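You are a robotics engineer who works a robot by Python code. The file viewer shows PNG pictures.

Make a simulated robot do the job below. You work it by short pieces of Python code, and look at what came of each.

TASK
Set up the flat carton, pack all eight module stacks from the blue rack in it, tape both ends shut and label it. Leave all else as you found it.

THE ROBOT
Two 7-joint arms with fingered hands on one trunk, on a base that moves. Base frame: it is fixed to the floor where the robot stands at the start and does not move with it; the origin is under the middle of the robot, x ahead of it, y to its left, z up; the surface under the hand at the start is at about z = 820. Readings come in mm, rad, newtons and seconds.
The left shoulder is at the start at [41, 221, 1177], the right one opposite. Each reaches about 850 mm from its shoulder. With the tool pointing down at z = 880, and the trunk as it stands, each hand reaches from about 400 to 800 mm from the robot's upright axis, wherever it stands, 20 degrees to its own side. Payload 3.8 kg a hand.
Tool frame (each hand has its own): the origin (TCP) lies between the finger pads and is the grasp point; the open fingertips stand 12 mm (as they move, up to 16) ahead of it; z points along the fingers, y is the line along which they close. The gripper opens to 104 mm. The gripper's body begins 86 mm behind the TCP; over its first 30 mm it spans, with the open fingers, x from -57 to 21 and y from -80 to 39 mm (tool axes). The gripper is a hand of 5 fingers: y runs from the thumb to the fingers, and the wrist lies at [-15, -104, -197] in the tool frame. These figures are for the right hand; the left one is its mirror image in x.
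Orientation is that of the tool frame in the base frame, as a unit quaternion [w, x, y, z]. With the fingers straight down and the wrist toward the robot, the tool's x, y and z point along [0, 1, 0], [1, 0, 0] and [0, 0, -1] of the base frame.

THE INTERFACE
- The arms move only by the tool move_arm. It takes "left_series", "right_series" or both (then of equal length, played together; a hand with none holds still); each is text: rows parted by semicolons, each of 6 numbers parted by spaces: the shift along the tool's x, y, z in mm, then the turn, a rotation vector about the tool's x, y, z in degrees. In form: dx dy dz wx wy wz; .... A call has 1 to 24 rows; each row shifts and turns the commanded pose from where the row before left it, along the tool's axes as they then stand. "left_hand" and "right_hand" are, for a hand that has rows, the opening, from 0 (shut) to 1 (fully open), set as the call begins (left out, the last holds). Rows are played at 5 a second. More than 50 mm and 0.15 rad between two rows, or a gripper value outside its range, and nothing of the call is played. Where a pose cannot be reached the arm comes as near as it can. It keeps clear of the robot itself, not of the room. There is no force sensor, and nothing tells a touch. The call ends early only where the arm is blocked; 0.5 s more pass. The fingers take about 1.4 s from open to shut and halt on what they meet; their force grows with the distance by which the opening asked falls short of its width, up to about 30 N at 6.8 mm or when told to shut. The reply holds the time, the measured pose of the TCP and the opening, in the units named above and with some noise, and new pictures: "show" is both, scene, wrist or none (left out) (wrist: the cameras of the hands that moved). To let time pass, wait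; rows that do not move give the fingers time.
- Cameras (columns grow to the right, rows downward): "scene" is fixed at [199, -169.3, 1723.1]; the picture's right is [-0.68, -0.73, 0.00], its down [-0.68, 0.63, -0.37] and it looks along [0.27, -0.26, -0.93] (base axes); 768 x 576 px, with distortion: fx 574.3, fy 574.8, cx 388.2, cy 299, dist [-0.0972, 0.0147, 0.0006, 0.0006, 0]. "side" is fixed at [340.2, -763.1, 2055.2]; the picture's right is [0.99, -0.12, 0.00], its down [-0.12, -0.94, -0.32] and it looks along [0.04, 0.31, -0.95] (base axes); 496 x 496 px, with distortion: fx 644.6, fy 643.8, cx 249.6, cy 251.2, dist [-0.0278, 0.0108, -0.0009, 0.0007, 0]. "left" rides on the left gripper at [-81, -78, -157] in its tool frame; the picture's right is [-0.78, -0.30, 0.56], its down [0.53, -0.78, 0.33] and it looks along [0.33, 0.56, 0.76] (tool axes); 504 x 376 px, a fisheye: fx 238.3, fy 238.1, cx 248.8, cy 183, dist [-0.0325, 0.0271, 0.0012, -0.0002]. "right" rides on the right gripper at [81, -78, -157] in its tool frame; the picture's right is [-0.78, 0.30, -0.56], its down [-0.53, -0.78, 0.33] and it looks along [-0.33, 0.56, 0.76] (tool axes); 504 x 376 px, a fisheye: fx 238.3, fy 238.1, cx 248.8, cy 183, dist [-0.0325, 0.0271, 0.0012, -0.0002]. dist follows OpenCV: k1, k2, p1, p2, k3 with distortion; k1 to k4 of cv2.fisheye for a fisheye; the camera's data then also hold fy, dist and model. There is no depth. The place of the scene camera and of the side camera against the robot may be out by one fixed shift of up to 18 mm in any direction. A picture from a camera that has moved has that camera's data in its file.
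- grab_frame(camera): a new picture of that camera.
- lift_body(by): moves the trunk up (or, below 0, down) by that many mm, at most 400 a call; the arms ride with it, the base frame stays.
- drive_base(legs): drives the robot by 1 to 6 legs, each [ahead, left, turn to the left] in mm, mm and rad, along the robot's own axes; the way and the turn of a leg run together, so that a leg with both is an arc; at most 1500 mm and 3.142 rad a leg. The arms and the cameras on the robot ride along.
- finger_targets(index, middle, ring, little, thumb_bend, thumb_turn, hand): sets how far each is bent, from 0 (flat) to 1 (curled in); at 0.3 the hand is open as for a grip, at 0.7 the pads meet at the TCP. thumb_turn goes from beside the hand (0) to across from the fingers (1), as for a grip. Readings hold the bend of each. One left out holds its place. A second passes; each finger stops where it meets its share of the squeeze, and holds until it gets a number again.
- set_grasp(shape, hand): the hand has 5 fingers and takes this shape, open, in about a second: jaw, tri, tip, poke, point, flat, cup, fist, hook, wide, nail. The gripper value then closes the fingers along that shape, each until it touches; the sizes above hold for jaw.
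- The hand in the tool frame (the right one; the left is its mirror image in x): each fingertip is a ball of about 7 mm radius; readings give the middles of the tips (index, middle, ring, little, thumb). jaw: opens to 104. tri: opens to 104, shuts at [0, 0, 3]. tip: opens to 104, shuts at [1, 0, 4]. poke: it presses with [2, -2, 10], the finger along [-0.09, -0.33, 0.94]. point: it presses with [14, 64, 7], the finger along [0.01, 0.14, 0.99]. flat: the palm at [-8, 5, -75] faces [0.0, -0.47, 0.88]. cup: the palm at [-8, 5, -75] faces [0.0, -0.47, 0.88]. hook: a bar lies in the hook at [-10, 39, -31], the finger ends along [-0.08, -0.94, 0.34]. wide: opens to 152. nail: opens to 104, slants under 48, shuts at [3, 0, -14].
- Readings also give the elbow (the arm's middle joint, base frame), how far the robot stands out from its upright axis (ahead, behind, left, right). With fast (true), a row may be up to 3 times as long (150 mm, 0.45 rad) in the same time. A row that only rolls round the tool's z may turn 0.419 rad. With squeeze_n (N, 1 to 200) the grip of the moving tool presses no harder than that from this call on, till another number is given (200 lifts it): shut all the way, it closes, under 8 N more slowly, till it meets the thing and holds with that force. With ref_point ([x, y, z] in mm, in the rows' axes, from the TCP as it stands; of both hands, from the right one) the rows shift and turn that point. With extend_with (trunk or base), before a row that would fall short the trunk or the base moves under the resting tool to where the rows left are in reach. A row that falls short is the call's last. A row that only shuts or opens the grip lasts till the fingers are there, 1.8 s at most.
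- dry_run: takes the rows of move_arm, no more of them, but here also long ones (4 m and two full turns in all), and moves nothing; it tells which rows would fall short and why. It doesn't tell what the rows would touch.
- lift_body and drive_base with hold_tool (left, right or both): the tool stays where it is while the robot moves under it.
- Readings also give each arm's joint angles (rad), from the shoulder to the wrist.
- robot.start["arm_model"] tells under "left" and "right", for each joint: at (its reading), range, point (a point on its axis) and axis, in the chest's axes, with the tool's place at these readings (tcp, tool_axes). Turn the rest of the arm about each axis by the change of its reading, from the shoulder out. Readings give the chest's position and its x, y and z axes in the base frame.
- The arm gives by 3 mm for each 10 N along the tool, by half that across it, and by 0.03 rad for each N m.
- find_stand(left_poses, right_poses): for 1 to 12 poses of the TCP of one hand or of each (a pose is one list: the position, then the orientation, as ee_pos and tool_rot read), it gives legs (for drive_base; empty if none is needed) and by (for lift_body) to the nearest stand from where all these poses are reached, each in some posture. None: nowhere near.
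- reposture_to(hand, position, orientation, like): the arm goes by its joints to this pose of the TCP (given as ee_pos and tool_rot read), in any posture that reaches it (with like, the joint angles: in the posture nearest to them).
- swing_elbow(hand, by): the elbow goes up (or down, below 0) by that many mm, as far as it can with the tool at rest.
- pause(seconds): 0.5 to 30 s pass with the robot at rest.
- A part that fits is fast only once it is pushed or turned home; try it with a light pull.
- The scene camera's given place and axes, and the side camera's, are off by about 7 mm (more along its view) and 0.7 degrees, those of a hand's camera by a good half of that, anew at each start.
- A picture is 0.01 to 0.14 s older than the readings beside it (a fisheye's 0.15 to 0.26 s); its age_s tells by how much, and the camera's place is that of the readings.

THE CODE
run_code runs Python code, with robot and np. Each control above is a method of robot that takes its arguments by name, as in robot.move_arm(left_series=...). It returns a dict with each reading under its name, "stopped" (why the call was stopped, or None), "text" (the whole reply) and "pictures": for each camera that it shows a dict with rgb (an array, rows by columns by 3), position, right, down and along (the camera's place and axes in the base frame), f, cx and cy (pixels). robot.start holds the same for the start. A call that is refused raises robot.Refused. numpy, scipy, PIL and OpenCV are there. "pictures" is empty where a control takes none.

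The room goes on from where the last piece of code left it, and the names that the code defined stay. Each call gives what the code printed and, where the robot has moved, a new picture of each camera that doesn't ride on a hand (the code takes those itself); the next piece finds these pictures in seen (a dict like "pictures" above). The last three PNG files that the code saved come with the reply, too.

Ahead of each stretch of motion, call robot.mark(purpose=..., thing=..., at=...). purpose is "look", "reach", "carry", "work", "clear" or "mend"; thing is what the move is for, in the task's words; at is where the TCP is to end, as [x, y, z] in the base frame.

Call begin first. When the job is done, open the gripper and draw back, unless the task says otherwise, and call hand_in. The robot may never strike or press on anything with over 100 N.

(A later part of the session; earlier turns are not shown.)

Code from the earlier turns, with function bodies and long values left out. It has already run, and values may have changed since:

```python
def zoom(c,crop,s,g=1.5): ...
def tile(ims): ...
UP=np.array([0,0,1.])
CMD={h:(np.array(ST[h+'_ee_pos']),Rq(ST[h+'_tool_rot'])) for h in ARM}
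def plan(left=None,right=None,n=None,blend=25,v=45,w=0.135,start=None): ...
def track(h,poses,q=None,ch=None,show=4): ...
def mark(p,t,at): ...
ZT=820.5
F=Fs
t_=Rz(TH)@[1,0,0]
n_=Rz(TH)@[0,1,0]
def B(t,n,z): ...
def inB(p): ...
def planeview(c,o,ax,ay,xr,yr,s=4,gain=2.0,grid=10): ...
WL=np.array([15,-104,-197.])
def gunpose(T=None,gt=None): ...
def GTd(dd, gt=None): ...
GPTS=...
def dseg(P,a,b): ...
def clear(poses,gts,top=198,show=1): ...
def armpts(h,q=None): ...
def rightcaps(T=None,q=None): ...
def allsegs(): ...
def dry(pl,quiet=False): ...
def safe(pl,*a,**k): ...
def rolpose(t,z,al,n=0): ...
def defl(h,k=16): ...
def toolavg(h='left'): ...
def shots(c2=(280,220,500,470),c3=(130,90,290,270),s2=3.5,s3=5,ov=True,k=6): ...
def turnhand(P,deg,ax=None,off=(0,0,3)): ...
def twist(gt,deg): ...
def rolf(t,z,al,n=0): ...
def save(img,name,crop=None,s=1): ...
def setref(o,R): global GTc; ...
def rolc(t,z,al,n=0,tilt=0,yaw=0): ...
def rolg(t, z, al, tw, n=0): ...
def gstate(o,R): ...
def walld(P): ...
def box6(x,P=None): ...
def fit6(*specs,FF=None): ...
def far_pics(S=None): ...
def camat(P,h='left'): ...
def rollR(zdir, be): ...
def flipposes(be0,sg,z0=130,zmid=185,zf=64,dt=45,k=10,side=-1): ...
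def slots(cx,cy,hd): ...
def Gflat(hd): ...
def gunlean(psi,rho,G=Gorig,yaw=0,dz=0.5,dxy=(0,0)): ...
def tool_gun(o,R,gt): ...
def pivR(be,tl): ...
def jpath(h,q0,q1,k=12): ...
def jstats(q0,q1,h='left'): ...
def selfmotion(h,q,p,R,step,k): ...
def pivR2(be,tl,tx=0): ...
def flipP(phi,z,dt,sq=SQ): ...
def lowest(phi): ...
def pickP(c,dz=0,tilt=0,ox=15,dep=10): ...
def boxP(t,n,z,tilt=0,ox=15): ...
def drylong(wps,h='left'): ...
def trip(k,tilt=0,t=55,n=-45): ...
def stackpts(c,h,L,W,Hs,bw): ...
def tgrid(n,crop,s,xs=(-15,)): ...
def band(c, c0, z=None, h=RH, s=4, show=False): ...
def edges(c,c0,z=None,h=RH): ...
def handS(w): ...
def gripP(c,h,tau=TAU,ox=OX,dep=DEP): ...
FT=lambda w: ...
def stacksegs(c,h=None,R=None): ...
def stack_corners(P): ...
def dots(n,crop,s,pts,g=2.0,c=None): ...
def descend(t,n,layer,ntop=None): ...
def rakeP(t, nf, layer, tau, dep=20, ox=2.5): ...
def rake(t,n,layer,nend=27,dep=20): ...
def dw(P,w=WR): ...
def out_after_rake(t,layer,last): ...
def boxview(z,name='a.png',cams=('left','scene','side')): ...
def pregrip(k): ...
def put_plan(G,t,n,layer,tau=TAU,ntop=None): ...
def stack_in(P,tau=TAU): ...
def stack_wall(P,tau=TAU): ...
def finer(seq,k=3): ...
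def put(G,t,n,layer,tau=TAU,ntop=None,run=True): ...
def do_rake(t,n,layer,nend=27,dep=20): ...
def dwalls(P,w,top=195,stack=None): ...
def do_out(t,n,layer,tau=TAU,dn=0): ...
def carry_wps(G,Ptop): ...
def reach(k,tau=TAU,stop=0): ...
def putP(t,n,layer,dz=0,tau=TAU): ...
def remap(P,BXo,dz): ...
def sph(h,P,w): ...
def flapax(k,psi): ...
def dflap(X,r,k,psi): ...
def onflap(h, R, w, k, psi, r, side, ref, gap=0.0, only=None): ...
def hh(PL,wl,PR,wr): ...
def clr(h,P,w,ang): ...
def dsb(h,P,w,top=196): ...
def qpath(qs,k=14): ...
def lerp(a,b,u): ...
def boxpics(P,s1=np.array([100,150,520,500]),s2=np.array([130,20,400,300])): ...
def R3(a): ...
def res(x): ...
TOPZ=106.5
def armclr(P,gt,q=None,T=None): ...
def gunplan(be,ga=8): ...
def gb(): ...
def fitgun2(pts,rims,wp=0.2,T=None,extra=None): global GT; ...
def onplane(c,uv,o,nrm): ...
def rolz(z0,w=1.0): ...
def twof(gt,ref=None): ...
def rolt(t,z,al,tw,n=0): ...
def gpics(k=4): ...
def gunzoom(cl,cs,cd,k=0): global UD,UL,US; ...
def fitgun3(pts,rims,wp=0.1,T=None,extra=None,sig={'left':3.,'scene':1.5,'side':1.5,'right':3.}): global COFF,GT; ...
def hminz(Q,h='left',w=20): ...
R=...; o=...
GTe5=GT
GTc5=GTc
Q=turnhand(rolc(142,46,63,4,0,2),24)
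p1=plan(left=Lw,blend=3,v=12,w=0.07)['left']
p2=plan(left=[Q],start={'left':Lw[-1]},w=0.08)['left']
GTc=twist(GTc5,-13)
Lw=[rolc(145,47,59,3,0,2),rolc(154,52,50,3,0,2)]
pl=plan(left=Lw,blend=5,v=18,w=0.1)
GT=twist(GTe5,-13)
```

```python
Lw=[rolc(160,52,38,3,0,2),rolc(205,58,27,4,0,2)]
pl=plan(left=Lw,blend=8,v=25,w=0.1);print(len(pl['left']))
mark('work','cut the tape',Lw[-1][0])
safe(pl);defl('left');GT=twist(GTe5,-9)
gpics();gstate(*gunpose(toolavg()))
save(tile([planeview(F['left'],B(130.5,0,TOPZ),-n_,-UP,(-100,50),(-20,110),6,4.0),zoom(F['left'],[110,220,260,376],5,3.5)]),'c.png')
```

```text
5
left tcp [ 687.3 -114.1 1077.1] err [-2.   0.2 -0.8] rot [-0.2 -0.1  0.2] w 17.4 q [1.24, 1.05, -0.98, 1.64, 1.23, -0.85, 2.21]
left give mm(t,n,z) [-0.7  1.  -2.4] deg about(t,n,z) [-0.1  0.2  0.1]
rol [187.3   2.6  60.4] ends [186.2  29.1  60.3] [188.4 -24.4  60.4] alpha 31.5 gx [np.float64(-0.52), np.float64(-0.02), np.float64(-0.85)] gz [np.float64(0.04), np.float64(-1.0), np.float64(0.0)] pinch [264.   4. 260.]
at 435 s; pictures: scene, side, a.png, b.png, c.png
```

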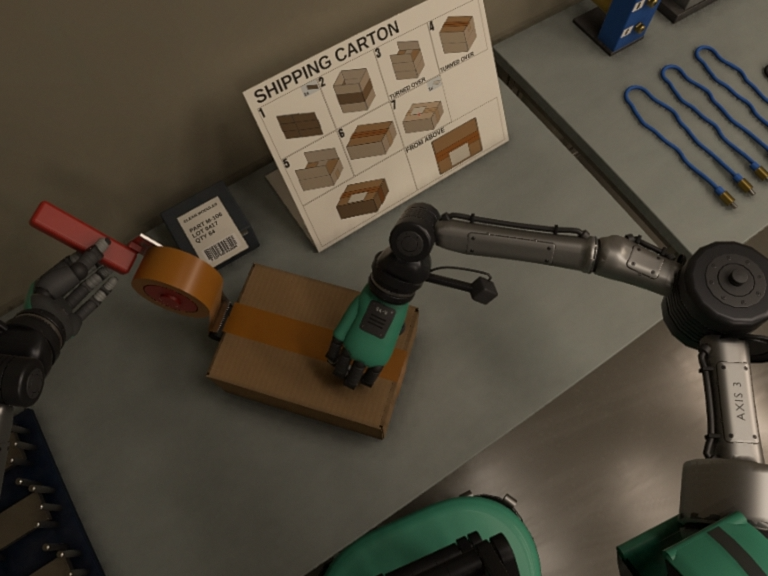

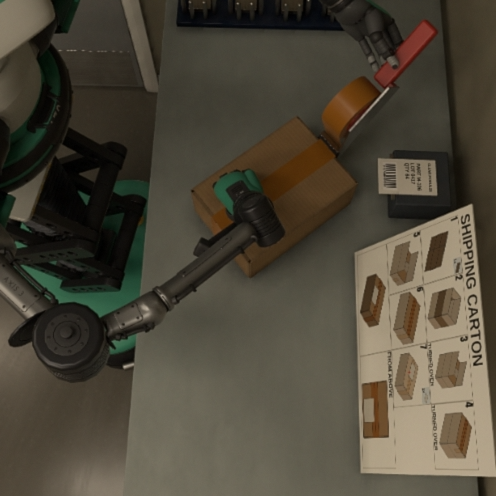

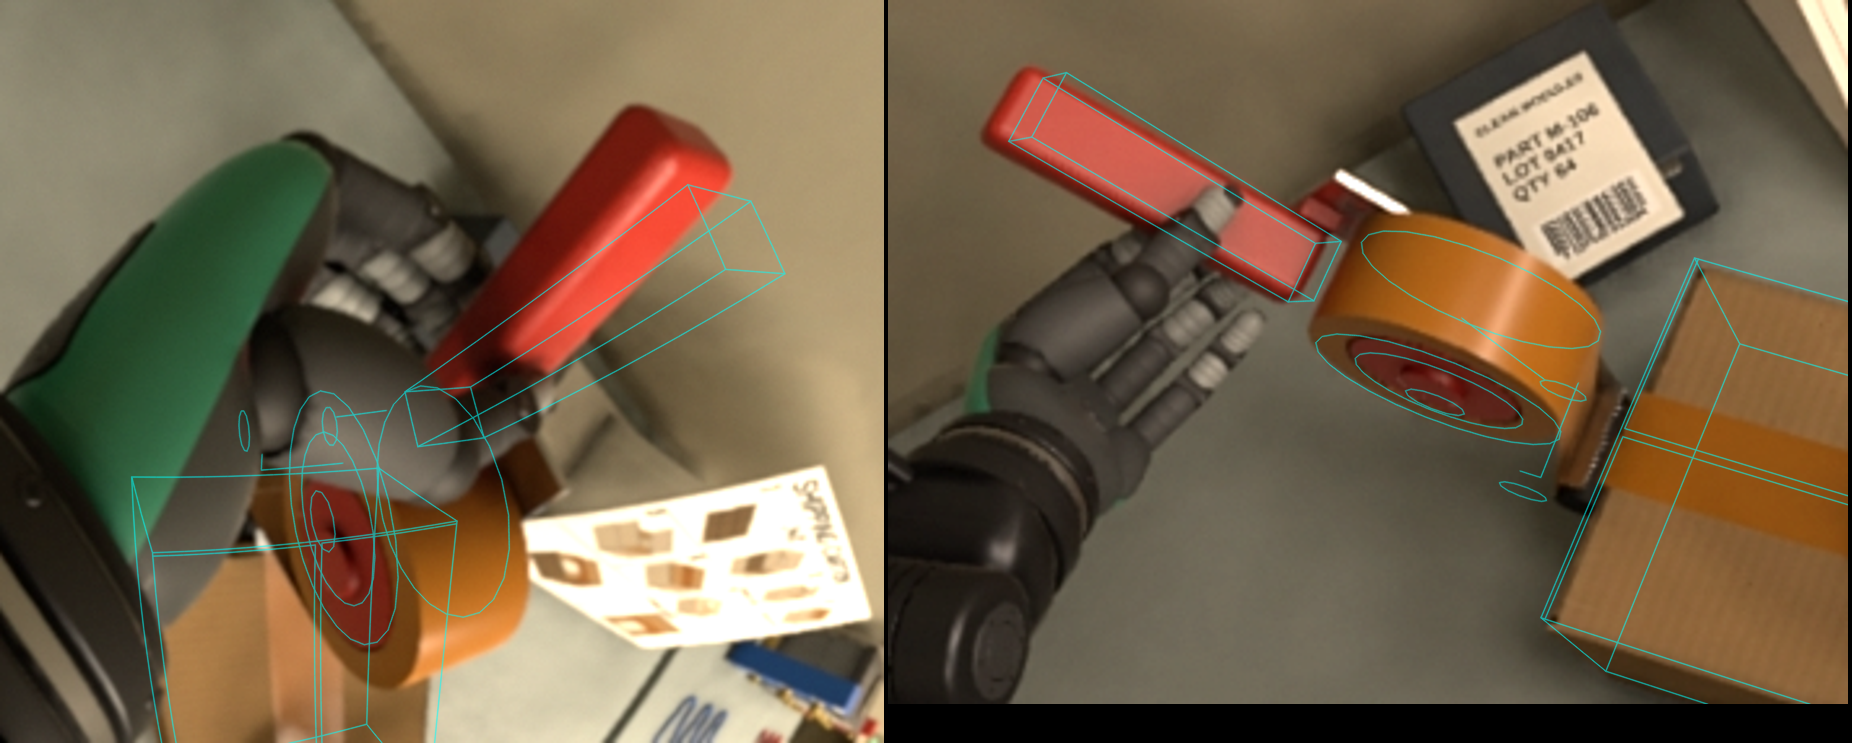

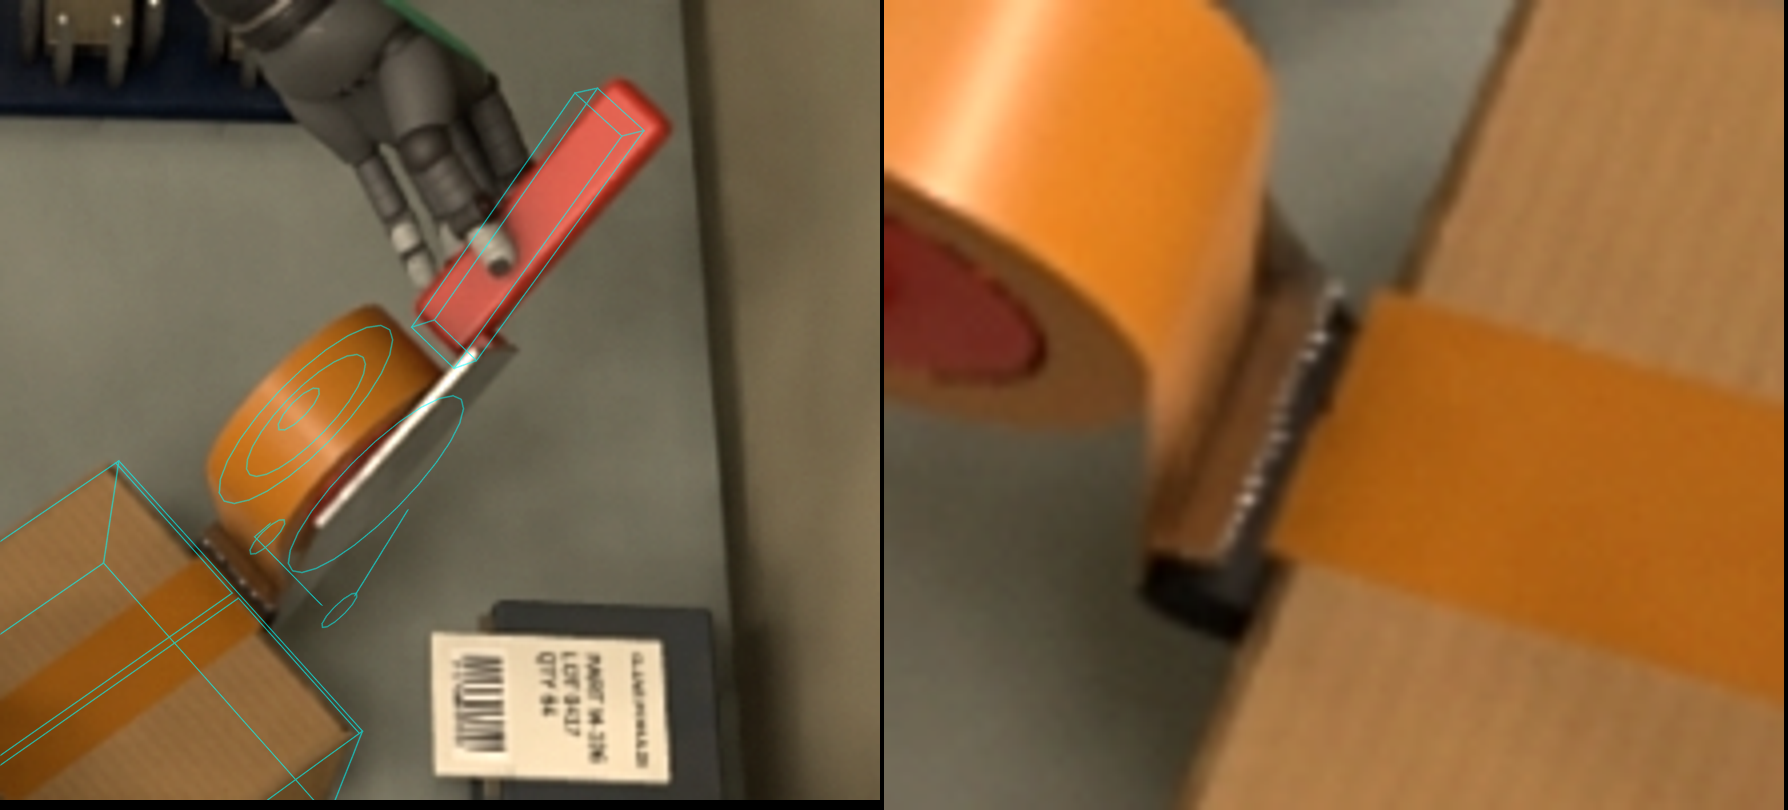

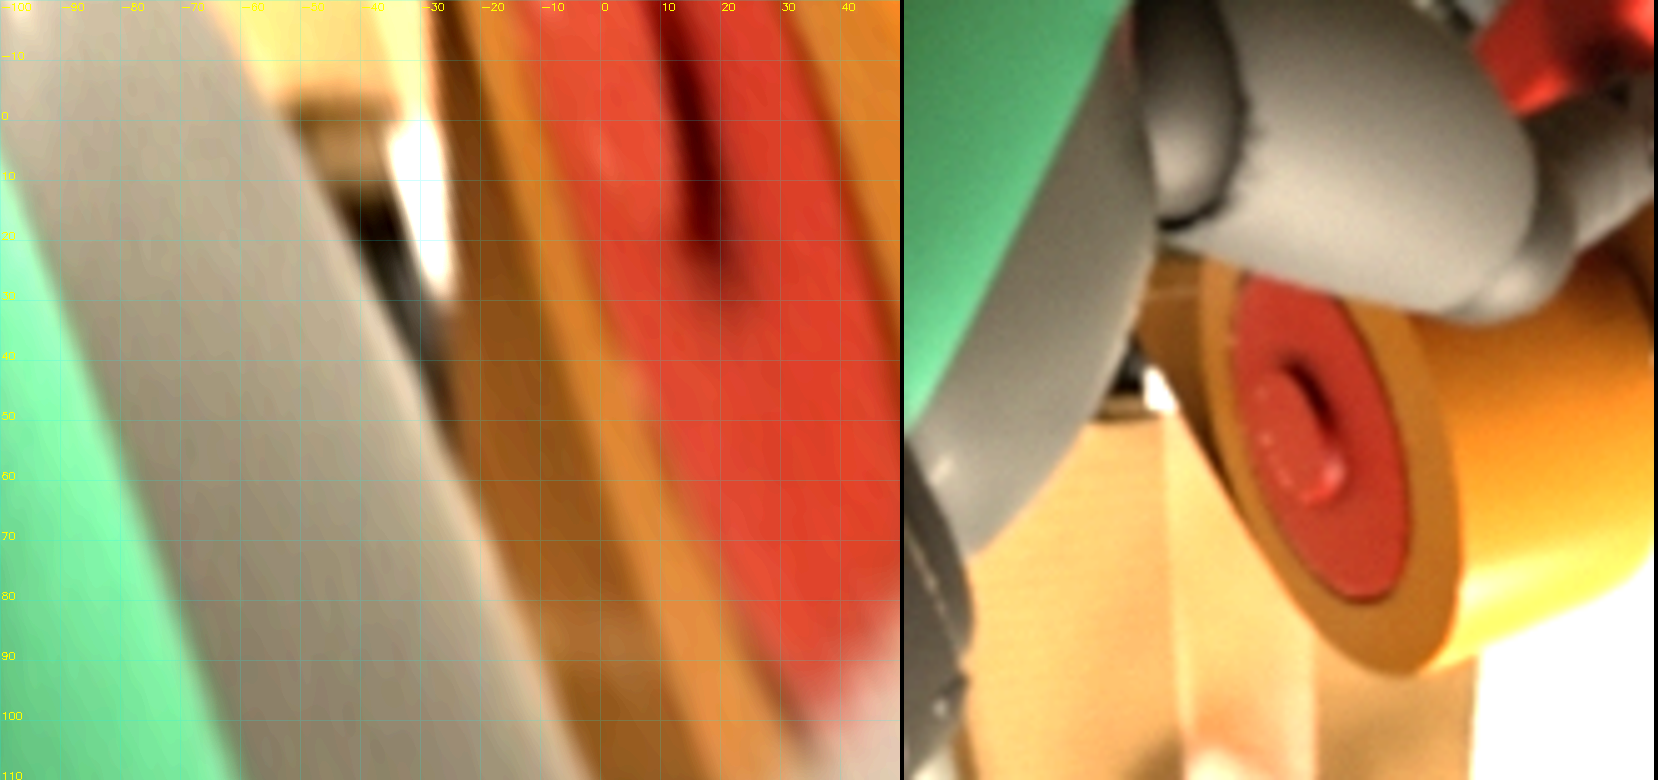

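```python
P=turnhand((CMD['left'][0]+t_*62+UP*4,CMD['left'][1]),-8)
gt_=twist(GTe5,10);print(walld(gunpose(P,gt_)[0]+GPTS@gunpose(P,gt_)[1].T));gstate(*gunpose(P,gt_));gstate(*gunpose(P,GTe5))
mark('work','cut the tape',P[0])
safe(plan(left=[P],v=20,w=0.1));defl('left');GT=twist(GTe5,5)
gpics();gstate(*gunpose(toolavg()))
save(tile([planeview(F['left'],B(130.5,0,TOPZ),-n_,-UP,(-100,50),(-20,110),6,4.0),zoom(F['left'],[110,220,260,376],5,3.5)]),'c.png')
```

```text
84.21471979393426
rol [214.9  -0.3  84.6] ends [213.9  26.2  84.4] [216.  -27.3  84.8] alpha 42.3 gx [np.float64(-0.67), np.float64(-0.03), np.float64(-0.74)] gz [np.float64(0.04), np.float64(-1.0), np.float64(0.01)] pinch [328.   3. 266.]
rol [247.2   0.8  67.9] ends [246.1  27.3  67.8] [248.2 -26.1  68.1] alpha 32.3 gx [np.float64(-0.53), np.float64(-0.03), np.float64(-0.85)] gz [np.float64(0.04), np.float64(-1.0), np.float64(0.01)] pinch [327.   3. 267.]
left tcp [ 741.2  -82.4 1082.2] err [-1.8  1.2  0.2] rot [-0.2 -0.1 -0.1] w 15.9 q [1.27, 1.0, -0.97, 1.44, 1.24, -0.79, 1.98]
left give mm(t,n,z) [-1.   1.4 -0.8] deg about(t,n,z) [-0.1 -0.  -0.1]
rol [229.8   1.6  74.7] ends [228.8  28.1  74.5] [230.8 -25.4  74.9] alpha 37.3 gx [np.float64(-0.61), np.float64(-0.03), np.float64(-0.8)] gz [np.float64(0.04), np.float64(-1.0), np.float64(0.01)] pinch [326.   5. 266.]
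at 437 s; pictures: scene, side, a.png, b.png, c.png
```

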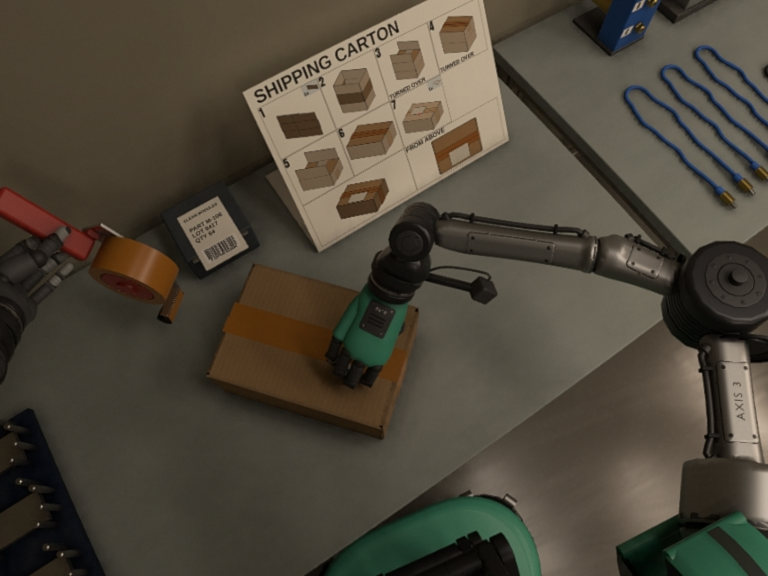

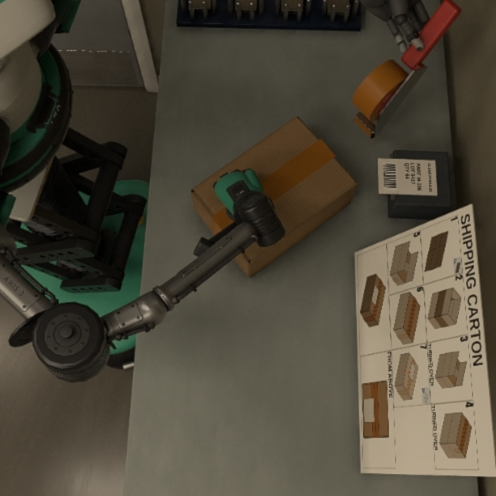

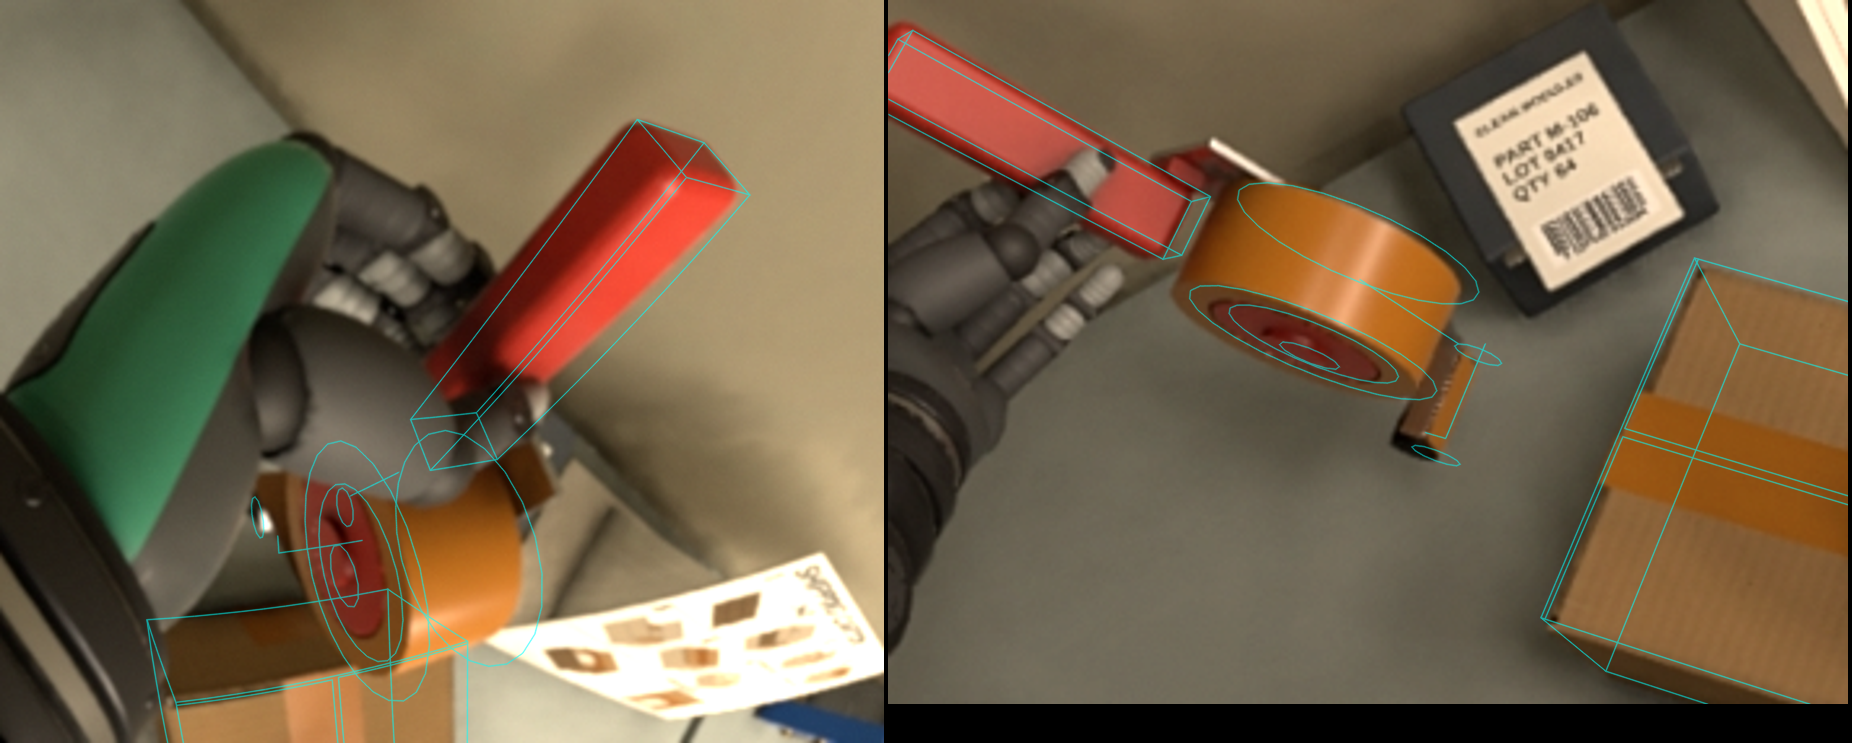

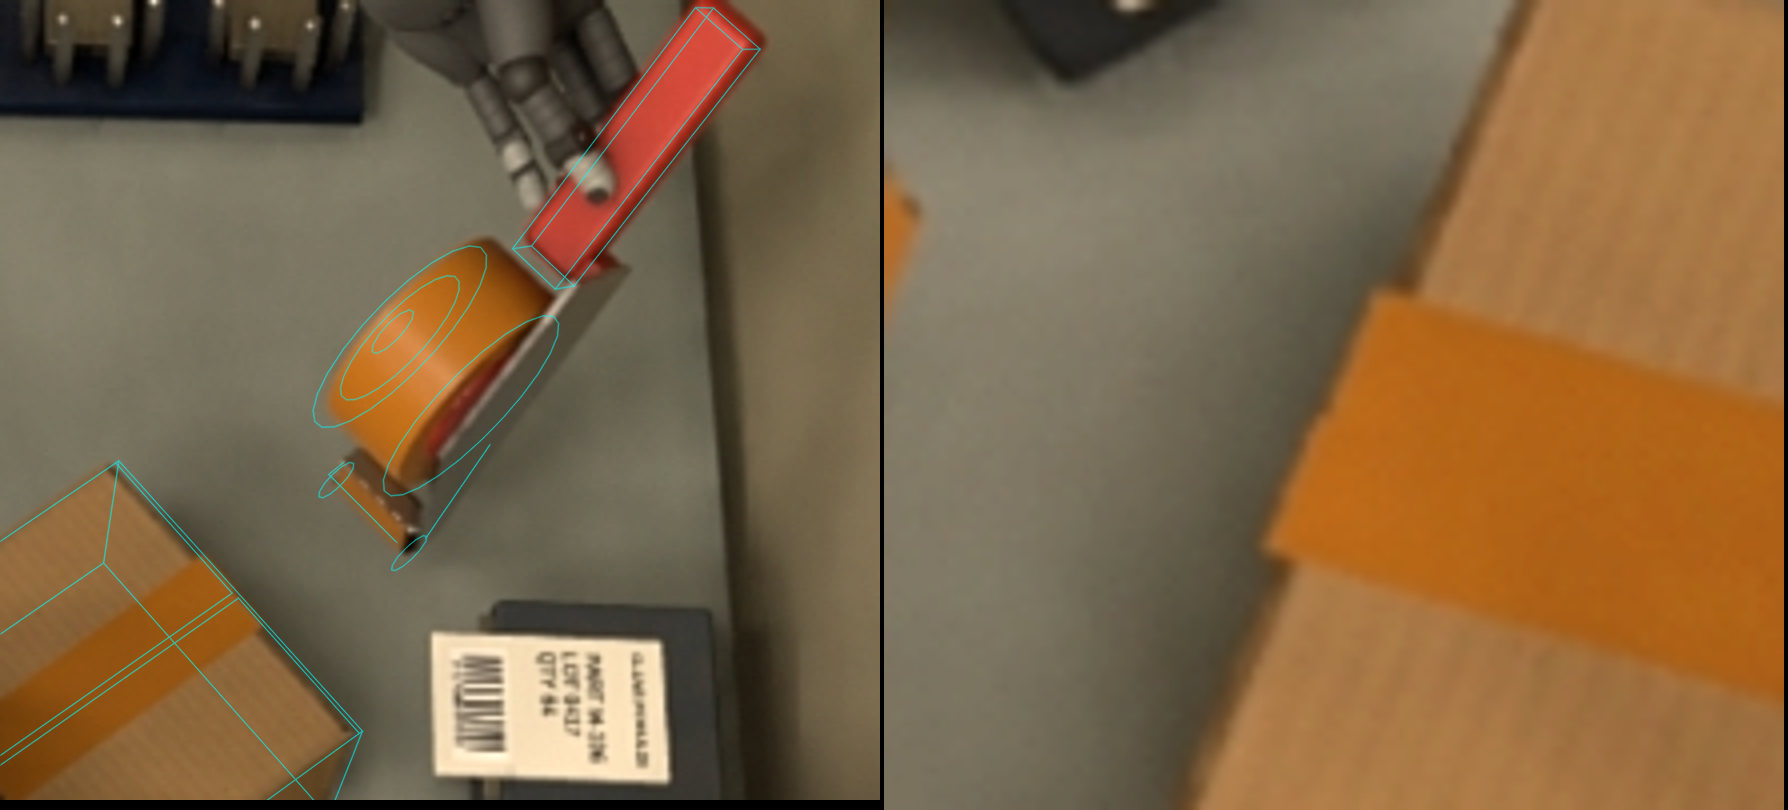

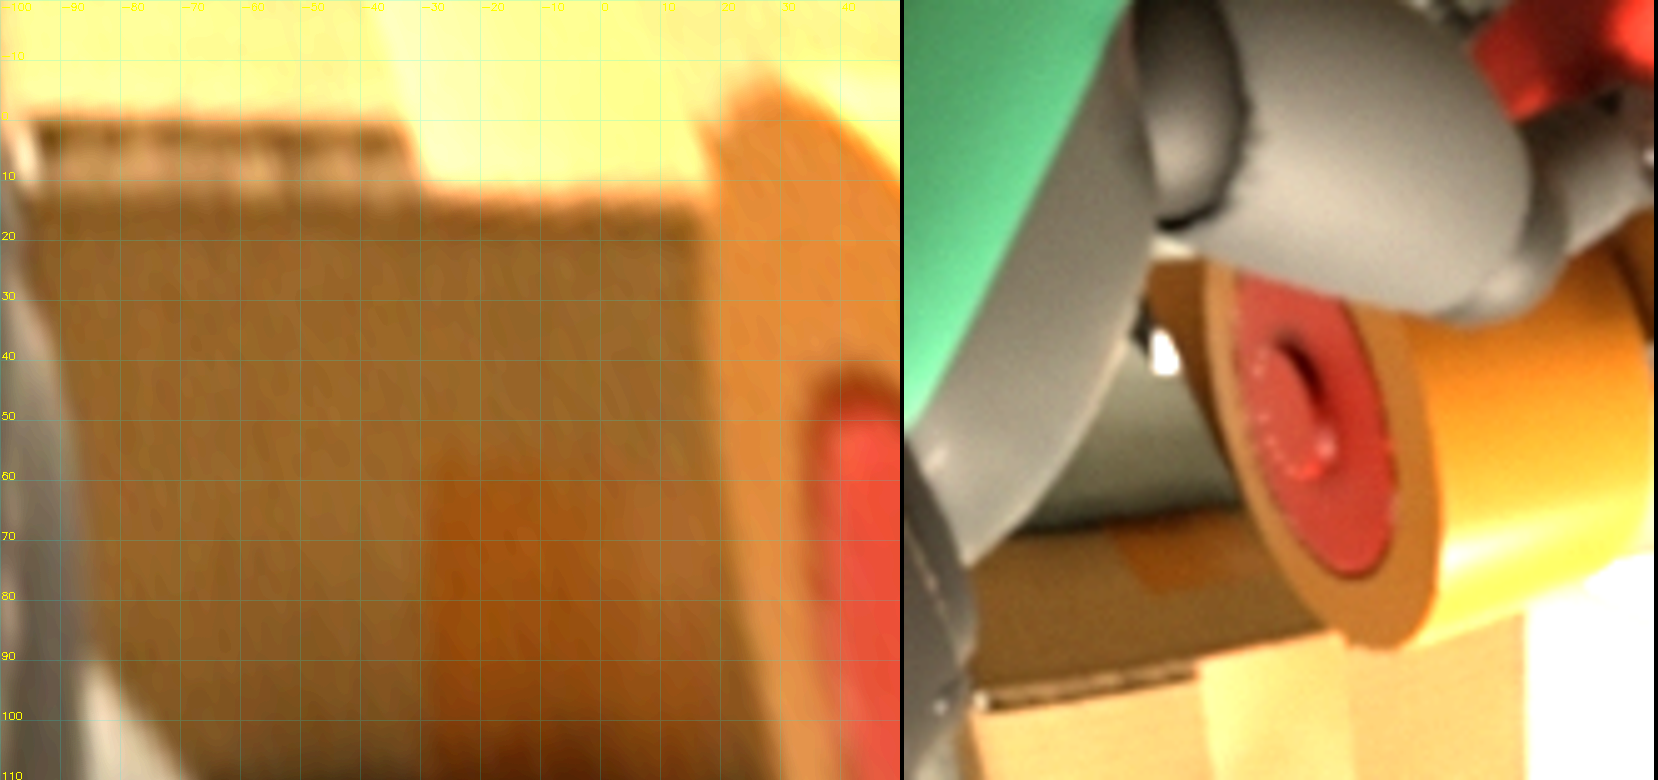

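```python
gunzoom([140,120,360,370],[0,170,220,340],[330,0,480,150])
```

```text
at 437 s; pictures: a.png, b.png
```

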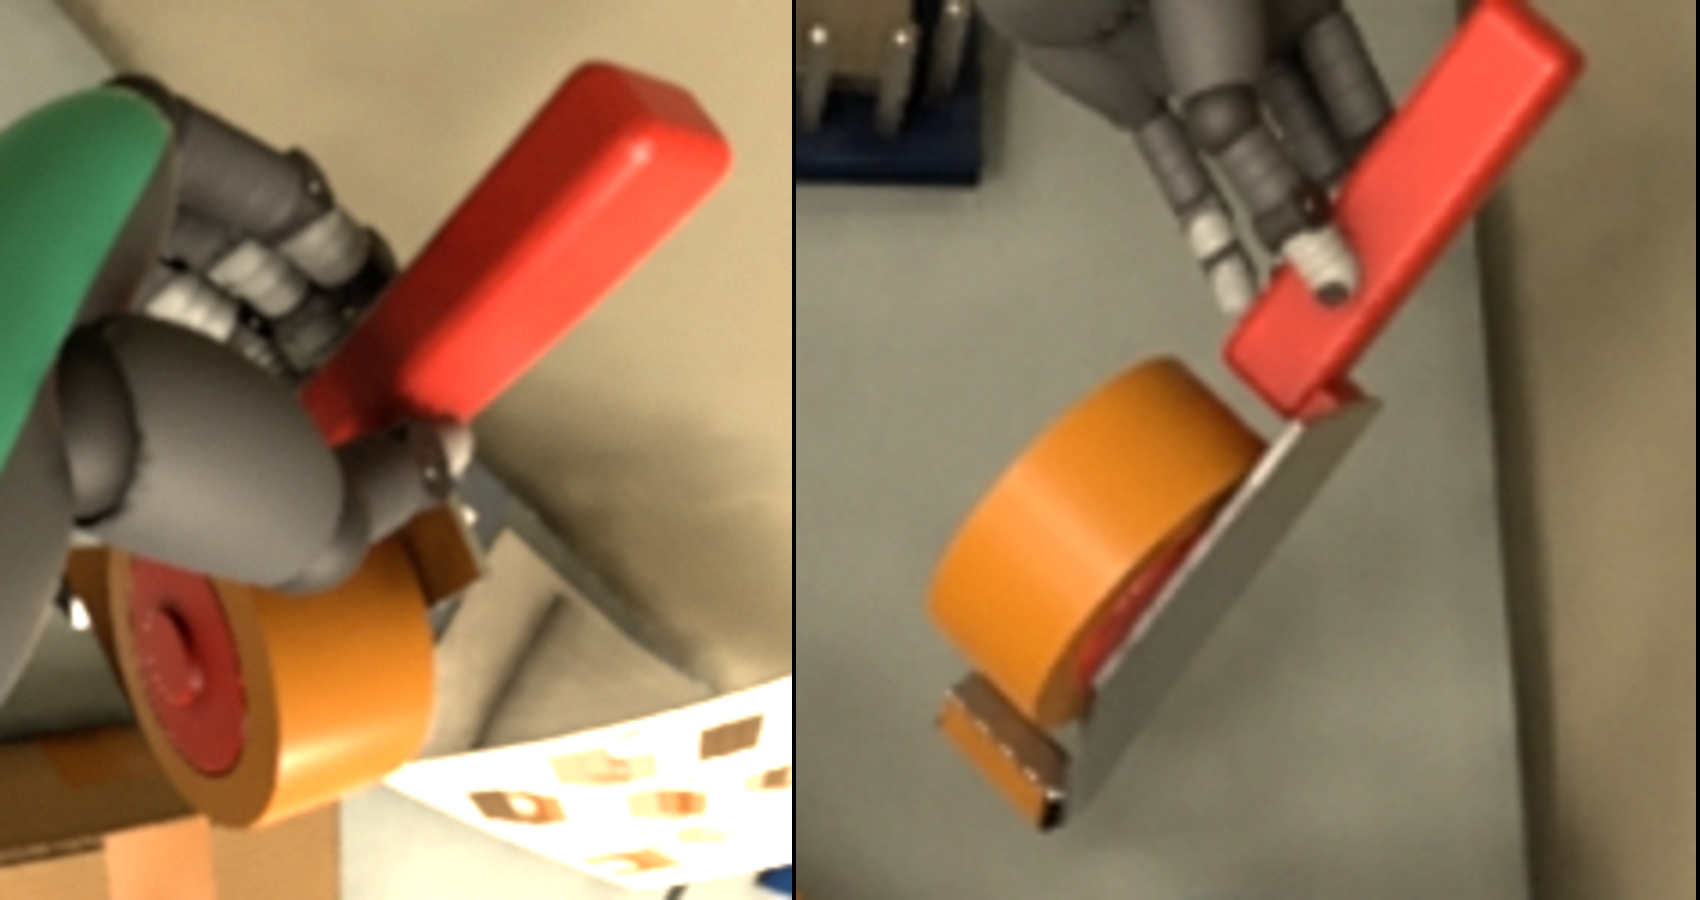

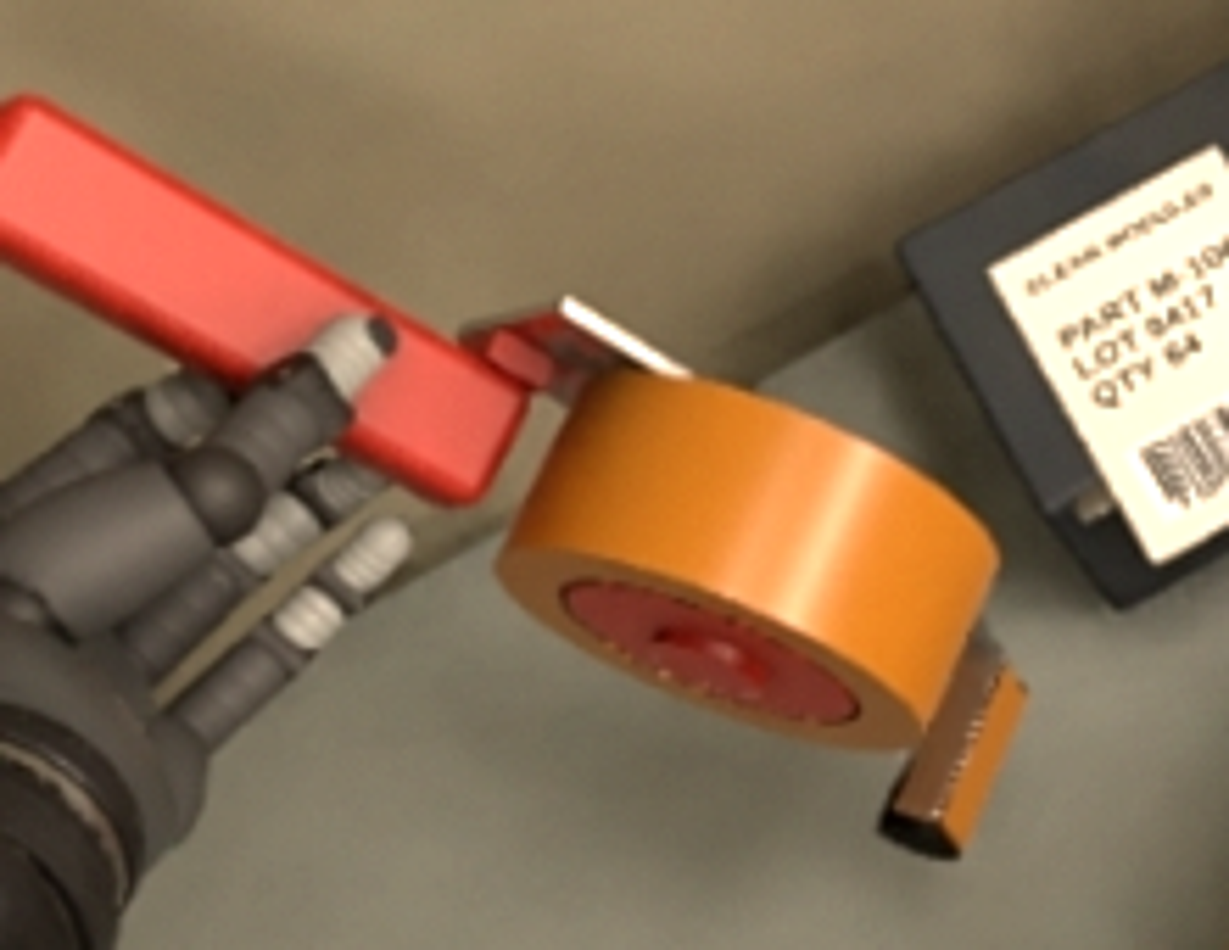

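```python
o,R=fitgun3([('left',UL,{'tail':(660,108),'knob':(160,655)}),('scene',US,{'knob':(705,665),(210.5,39,-30.5):(917,838),'bl':(932,818),'blb':(1003,665)}),('side',UD,{(-82,-6,0):(1542,25),'bl':(950,690),'blb':(1045,787)})],
 [('left',UL,(107,-26,-26),54,[(108,570),(125,680),(175,785),(235,828),(272,785),(278,700),(255,600)]),('left',UL,(107,-26,22),54,[(425,600),(436,680),(420,745)]),
  ('scene',US,(107,-26,-26),54,[(495,570),(560,547),(680,575),(800,628),(895,695),(918,735),(850,748),(700,705),(570,640)]),('scene',US,(107,-26,22),54,[(720,383),(850,432),(950,495),(998,555)]),
  ('side',UD,(107,-26,-26),54,[(1160,355),(1080,400),(1000,480),(945,560),(928,605)]),('side',UD,(107,-26,22),54,[(1262,450),(1180,520),(1100,605),(1050,685)])])
setref(o,R);GTf6=GT;GTc6=GTc
GTc=twist(GTc6,-11)
for al,yaw in[(68,2),(68,5),(66,4)]:
    Lw=[rolc(190,90,52,5,0,yaw/2),rolc(158,97,al,5,0,yaw)];Q=turnhand(rolc(142,99,al,3,0,yaw),16);Q2=(Q[0]-UP*46,Q[1])
    q=track('left',plan(left=Lw+[Q,Q2])['left'],show=0);print(al,yaw,q.round(2),inB(Q2[0]).round(),inB(Q2[0]+Q2[1]@WL).round(),round(walld(gunpose(Lw[1],GTc)[0]+GPTS@gunpose(Lw[1],GTc)[1].T)))
```

```text
resid [-1.6 -2.5  1.4  1.   0.   1.3 -0.7  3.7  0.5  0.5 -2.2 -3.4 -0.3  2.4 -0.2 -0.8  4.1 -0.4 -1.  -0.3  0.4  0.8  0.9 -0.  -0.  -0.2 -0.1  0.6 -0.5  0.3 -0.2 -0.   0.9  1.3 -0.2 -0.5 -0.6  0.2 -0.1
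  0.1  0.4 -0.1 -0.1 -0.6 -1.  -0.6  2.9 -0.6 -1.5 -2.6]
cam off {'left': [-3.0, 1.0, -4.9], 'scene': [0.7, -0.7, 0.2], 'side': [0.2, 0.5, 0.9]} left in tool [ 5.8  0.8 -0.4]
tips in gun [[3.3, 12.6, 2.2], [18.8, 12.9, -2.7], [31.2, 13.9, -14.1], [41.0, 13.4, -29.8], [6.5, -17.5, -1.3]] twof [-1.6 -3.6  3.5]
rol [242.5   5.3  71.3] ends [241.5  31.8  71.7] [243.6 -21.6  70.9] alpha 35.8 gx [np.float64(-0.58), np.float64(-0.01), np.float64(-0.81)] gz [np.float64(0.04), np.float64(-1.0), np.float64(-0.01)] pinch [334.   4. 265.]
left worst margin 0.72 err 0 step 0.11
68 2 [ 1.1  0.7 -0.6  0.8  1.8 -1.3  1.9] [315.   9. 168.] [367. 205. 260.] 65
left worst margin 0.78 err 0 step 0.10
68 5 [ 1.1  0.7 -0.6  0.9  1.8 -1.2  2. ] [314.  18. 169.] [357. 215. 263.] 74
left worst margin 0.79 err 0 step 0.10
66 4 [ 1.1  0.7 -0.6  0.9  1.8 -1.2  2. ] [310.  14. 174.] [353. 211. 270.] 75
at 437 s; pictures: none, as the robot has not moved
```

```python
GTc=twist(GTc6,-8)
Lw=[rolc(190,88,54,6,0,1.5),rolc(157,97,68,6,0,3)]
mark('mend','tape on the far end wall',Lw[-1][0])
safe(plan(left=Lw,blend=20,v=25,w=0.11));defl('left');GT=twist(GTf6,-8)
gunzoom([140,130,360,360],[0,205,260,355],[300,10,470,175],k=5);gstate(*gunpose(toolavg()))
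```

```text
left tcp [ 741.3  -72.9 1032.5] err [ 0.5  1.4 -0.8] rot [-0.1 -0.3  0. ] w 15.3 q [1.2, 0.85, -0.83, 1.05, 1.77, -1.06, 1.88]
left give mm(t,n,z) [ 0.3  1.3 -3. ] deg about(t,n,z) [-0.2 -0.2 -0.1]
rol [159.    5.8  93.6] ends [157.7  32.3  93.6] [160.4 -21.1  93.7] alpha 67.8 gx [np.float64(-0.92), np.float64(-0.05), np.float64(-0.38)] gz [np.float64(0.05), np.float64(-1.0), np.float64(0.0)] pinch [339.  13. 209.]
at 439 s; pictures: scene, side, a.png, b.png
```

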